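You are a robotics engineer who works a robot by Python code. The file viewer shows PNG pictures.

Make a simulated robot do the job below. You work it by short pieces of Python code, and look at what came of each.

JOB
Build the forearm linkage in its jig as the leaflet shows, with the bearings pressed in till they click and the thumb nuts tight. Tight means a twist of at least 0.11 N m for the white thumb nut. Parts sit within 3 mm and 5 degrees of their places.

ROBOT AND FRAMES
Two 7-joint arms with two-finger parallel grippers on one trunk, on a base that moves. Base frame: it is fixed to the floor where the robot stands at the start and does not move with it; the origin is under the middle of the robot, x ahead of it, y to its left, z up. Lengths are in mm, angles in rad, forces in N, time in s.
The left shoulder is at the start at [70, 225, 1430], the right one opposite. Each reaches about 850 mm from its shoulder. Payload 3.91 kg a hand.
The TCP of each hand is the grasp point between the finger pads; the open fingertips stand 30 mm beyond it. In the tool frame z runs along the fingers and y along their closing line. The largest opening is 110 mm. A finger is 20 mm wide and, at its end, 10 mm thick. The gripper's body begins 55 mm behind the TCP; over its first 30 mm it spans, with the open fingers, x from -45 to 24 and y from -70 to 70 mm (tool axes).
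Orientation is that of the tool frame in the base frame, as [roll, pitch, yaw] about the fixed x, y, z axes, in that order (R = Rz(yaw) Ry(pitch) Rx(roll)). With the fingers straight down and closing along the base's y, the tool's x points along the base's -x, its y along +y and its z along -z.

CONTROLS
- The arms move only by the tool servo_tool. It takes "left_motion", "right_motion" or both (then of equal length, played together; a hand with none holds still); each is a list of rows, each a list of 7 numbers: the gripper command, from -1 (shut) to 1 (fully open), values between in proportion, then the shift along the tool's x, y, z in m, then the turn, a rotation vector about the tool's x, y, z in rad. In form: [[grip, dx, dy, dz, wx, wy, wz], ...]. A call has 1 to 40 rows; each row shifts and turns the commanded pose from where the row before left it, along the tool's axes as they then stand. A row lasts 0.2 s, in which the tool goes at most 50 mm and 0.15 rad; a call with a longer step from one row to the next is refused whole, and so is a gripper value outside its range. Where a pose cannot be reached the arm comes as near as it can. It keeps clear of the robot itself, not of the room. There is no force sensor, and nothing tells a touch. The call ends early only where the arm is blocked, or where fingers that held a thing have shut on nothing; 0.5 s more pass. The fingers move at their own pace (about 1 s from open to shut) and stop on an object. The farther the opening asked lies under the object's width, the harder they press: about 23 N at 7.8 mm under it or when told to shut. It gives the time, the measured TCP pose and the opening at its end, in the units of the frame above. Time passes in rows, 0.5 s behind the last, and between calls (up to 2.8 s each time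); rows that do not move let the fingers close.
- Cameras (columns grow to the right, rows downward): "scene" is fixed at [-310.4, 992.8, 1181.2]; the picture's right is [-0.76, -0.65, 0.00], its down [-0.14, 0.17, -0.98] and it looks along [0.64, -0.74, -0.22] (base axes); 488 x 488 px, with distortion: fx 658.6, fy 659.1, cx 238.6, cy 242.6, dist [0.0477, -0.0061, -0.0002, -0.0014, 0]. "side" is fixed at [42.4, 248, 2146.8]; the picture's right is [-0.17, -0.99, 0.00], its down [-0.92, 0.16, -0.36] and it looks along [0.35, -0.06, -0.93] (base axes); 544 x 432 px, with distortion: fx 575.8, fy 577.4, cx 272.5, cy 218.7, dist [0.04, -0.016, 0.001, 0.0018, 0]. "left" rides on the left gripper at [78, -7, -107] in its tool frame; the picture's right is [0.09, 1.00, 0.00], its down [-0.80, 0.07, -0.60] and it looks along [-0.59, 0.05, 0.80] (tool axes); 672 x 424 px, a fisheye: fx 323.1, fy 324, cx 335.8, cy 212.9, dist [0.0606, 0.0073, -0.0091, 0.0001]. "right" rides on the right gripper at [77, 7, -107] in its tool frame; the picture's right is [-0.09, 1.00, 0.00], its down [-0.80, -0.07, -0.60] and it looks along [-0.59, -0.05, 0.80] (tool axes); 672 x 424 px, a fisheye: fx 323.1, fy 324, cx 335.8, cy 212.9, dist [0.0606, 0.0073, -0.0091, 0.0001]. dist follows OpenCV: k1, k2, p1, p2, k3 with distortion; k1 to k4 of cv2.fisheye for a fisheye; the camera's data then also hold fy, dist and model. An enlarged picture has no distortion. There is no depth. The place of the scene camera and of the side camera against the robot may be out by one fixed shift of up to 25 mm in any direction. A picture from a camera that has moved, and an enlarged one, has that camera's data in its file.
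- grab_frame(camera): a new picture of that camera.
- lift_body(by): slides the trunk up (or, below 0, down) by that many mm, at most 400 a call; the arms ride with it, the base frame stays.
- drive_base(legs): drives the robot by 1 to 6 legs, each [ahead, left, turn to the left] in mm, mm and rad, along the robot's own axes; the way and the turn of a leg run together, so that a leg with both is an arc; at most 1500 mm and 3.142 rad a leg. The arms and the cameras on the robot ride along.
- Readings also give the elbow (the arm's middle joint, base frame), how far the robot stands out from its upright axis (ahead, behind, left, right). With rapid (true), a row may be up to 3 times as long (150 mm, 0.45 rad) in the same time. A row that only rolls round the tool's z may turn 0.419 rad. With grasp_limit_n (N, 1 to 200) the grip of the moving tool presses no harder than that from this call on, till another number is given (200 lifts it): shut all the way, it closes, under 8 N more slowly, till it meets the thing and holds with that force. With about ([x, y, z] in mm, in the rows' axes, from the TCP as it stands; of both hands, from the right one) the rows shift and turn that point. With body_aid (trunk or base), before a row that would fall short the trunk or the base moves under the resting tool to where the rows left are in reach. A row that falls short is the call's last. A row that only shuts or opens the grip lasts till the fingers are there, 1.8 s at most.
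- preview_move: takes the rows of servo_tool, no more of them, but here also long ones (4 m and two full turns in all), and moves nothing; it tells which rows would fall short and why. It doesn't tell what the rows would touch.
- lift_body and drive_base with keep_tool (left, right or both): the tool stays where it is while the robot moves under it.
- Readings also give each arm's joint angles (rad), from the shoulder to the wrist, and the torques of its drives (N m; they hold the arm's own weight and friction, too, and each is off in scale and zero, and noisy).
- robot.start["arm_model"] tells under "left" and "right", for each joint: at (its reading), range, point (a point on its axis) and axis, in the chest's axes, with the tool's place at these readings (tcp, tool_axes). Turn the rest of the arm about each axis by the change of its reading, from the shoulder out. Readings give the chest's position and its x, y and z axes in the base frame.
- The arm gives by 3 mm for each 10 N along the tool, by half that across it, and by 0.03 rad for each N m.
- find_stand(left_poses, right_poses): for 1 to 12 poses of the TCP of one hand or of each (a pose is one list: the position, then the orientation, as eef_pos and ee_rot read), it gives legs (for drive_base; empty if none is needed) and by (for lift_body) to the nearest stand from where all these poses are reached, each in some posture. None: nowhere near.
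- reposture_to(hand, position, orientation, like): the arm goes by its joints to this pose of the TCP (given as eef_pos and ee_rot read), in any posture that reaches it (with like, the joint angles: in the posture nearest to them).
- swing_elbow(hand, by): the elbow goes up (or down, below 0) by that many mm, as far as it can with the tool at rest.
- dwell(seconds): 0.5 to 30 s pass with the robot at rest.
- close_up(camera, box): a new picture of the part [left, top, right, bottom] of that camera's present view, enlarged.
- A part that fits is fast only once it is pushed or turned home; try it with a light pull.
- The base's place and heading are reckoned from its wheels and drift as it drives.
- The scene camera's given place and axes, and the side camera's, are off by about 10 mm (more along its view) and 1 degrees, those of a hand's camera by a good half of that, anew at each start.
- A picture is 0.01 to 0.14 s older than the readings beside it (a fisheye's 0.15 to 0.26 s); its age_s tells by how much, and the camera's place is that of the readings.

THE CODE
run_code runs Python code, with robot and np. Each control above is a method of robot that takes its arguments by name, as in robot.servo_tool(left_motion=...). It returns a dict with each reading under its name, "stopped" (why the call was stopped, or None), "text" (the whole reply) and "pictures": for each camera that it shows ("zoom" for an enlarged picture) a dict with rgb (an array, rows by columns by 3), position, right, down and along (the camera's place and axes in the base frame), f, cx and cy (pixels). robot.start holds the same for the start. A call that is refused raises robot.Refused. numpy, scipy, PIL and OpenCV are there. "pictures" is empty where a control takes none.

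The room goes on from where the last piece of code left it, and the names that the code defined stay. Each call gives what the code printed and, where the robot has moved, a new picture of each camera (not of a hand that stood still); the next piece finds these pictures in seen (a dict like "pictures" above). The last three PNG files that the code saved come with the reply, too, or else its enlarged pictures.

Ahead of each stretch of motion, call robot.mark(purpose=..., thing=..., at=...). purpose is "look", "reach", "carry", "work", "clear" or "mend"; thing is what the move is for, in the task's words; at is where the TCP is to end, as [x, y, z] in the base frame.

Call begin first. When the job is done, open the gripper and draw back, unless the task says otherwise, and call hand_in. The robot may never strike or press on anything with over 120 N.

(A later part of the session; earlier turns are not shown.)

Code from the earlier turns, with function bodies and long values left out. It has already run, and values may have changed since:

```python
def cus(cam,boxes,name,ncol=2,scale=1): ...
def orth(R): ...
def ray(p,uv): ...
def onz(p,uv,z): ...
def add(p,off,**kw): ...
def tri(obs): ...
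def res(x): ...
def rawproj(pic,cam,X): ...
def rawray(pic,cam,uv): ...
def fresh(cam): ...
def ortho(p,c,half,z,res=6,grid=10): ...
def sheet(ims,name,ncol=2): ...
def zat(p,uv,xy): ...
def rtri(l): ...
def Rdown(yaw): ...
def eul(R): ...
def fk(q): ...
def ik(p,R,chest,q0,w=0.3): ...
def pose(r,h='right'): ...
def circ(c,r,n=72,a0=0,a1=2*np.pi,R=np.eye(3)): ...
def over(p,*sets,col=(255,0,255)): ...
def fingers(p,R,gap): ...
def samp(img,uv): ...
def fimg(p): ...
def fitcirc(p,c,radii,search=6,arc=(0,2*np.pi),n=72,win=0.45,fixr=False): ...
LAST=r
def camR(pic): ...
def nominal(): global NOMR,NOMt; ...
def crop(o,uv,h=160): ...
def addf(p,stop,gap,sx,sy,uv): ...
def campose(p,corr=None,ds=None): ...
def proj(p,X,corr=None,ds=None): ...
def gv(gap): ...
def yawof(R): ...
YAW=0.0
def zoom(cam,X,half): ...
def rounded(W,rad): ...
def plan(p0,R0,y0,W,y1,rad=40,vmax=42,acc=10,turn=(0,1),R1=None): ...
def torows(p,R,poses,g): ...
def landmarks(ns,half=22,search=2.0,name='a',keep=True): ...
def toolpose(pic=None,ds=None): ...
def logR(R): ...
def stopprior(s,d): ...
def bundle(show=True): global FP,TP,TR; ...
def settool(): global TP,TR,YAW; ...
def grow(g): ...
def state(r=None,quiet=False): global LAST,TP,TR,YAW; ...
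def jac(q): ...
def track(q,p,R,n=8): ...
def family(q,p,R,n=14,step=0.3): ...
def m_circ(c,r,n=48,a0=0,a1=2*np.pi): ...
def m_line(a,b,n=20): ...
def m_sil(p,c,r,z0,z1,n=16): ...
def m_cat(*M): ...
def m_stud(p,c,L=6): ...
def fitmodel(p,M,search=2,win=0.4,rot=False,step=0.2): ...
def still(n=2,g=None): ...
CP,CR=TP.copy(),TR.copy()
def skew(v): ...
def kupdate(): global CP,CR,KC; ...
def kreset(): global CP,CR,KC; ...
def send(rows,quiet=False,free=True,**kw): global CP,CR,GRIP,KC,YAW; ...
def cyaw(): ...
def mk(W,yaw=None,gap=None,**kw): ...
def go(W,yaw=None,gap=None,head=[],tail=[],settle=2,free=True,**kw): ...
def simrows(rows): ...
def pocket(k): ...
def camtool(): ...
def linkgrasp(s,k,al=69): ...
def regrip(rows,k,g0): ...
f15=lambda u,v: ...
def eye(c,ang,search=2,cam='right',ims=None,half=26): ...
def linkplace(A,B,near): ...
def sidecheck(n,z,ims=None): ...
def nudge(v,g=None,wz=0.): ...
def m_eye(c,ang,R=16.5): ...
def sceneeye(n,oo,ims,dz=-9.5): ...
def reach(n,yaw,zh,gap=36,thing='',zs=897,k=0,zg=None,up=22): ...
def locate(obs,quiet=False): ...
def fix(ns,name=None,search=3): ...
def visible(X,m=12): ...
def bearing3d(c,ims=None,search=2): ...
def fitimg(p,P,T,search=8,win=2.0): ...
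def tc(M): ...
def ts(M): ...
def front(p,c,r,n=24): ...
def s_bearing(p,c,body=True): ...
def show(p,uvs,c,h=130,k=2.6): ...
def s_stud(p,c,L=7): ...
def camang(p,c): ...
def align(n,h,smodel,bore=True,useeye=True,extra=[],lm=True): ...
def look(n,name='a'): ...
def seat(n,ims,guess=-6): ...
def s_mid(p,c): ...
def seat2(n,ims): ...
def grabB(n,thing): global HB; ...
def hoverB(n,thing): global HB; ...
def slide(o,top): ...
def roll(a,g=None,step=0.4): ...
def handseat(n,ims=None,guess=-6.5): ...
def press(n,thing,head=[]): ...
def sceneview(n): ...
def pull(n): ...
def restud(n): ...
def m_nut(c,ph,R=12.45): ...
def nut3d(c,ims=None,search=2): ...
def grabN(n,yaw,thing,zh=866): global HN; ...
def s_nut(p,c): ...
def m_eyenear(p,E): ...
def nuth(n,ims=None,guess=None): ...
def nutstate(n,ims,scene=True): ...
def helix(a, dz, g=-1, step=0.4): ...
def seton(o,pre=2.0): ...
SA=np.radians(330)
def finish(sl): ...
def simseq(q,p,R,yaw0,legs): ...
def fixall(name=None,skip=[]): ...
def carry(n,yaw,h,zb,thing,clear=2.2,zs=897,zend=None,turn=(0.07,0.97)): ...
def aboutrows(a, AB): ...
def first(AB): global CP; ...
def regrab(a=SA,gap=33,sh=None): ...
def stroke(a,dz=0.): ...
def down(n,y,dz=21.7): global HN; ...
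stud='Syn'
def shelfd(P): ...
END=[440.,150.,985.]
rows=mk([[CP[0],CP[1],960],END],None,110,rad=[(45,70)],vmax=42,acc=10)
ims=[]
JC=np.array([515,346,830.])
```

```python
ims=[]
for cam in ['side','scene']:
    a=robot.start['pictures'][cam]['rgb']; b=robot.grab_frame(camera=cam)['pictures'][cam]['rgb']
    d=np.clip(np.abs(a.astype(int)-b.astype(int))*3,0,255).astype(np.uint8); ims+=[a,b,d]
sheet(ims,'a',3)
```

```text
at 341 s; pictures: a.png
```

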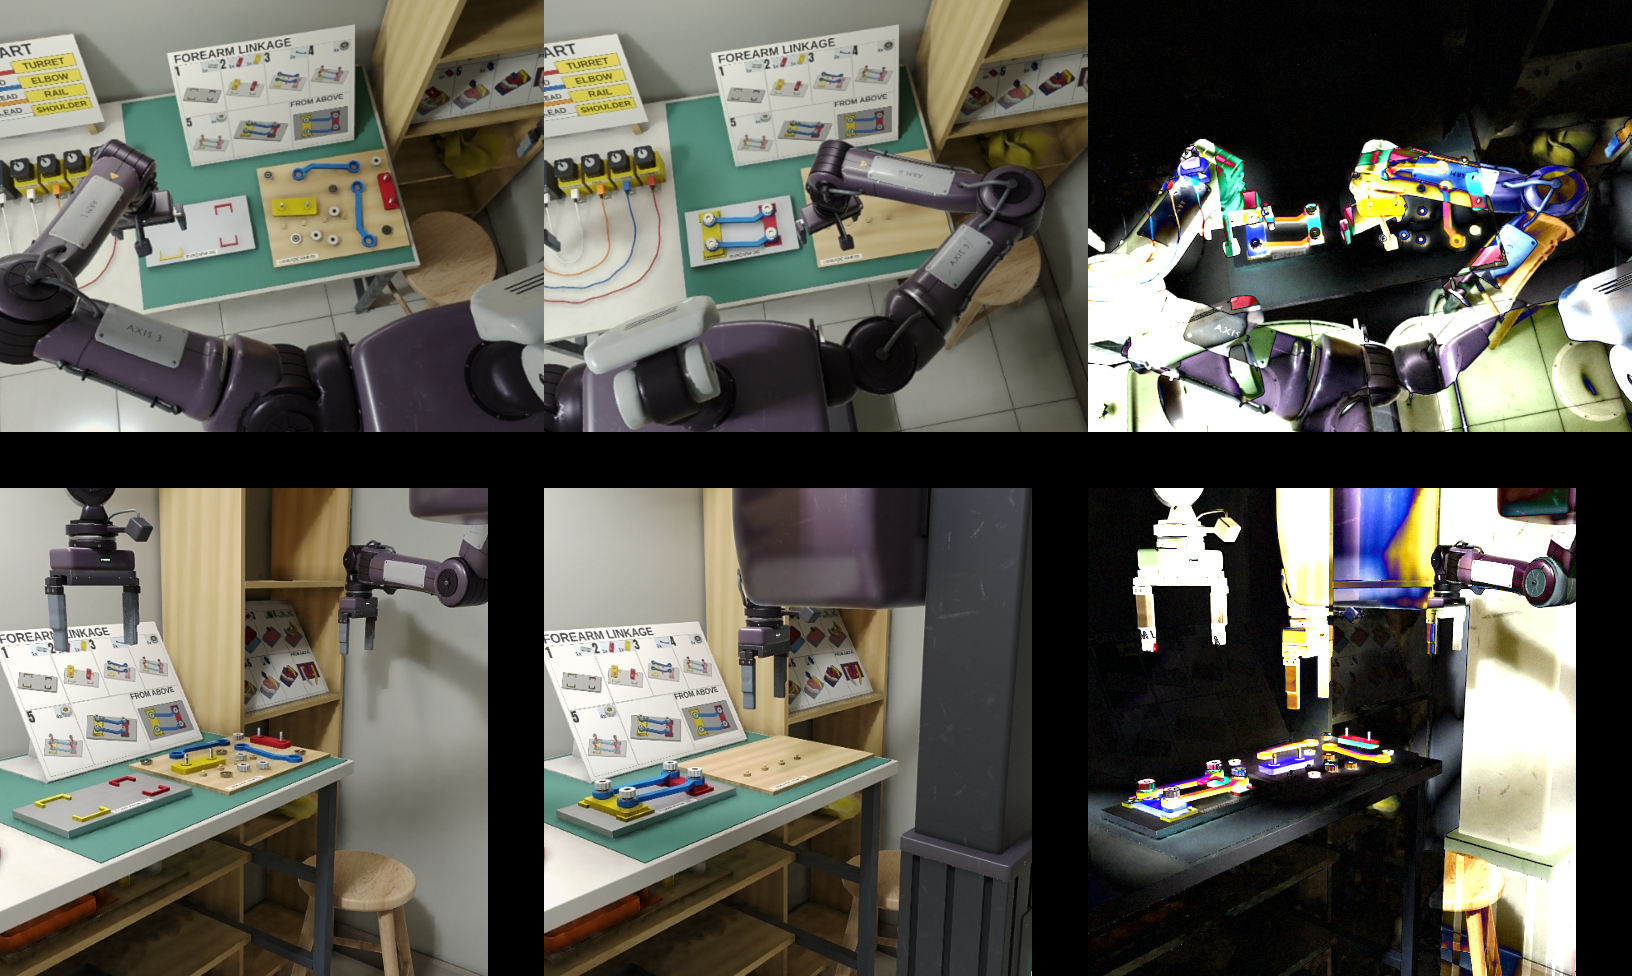

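Request:
hand_in()

```text
Handed in.
```

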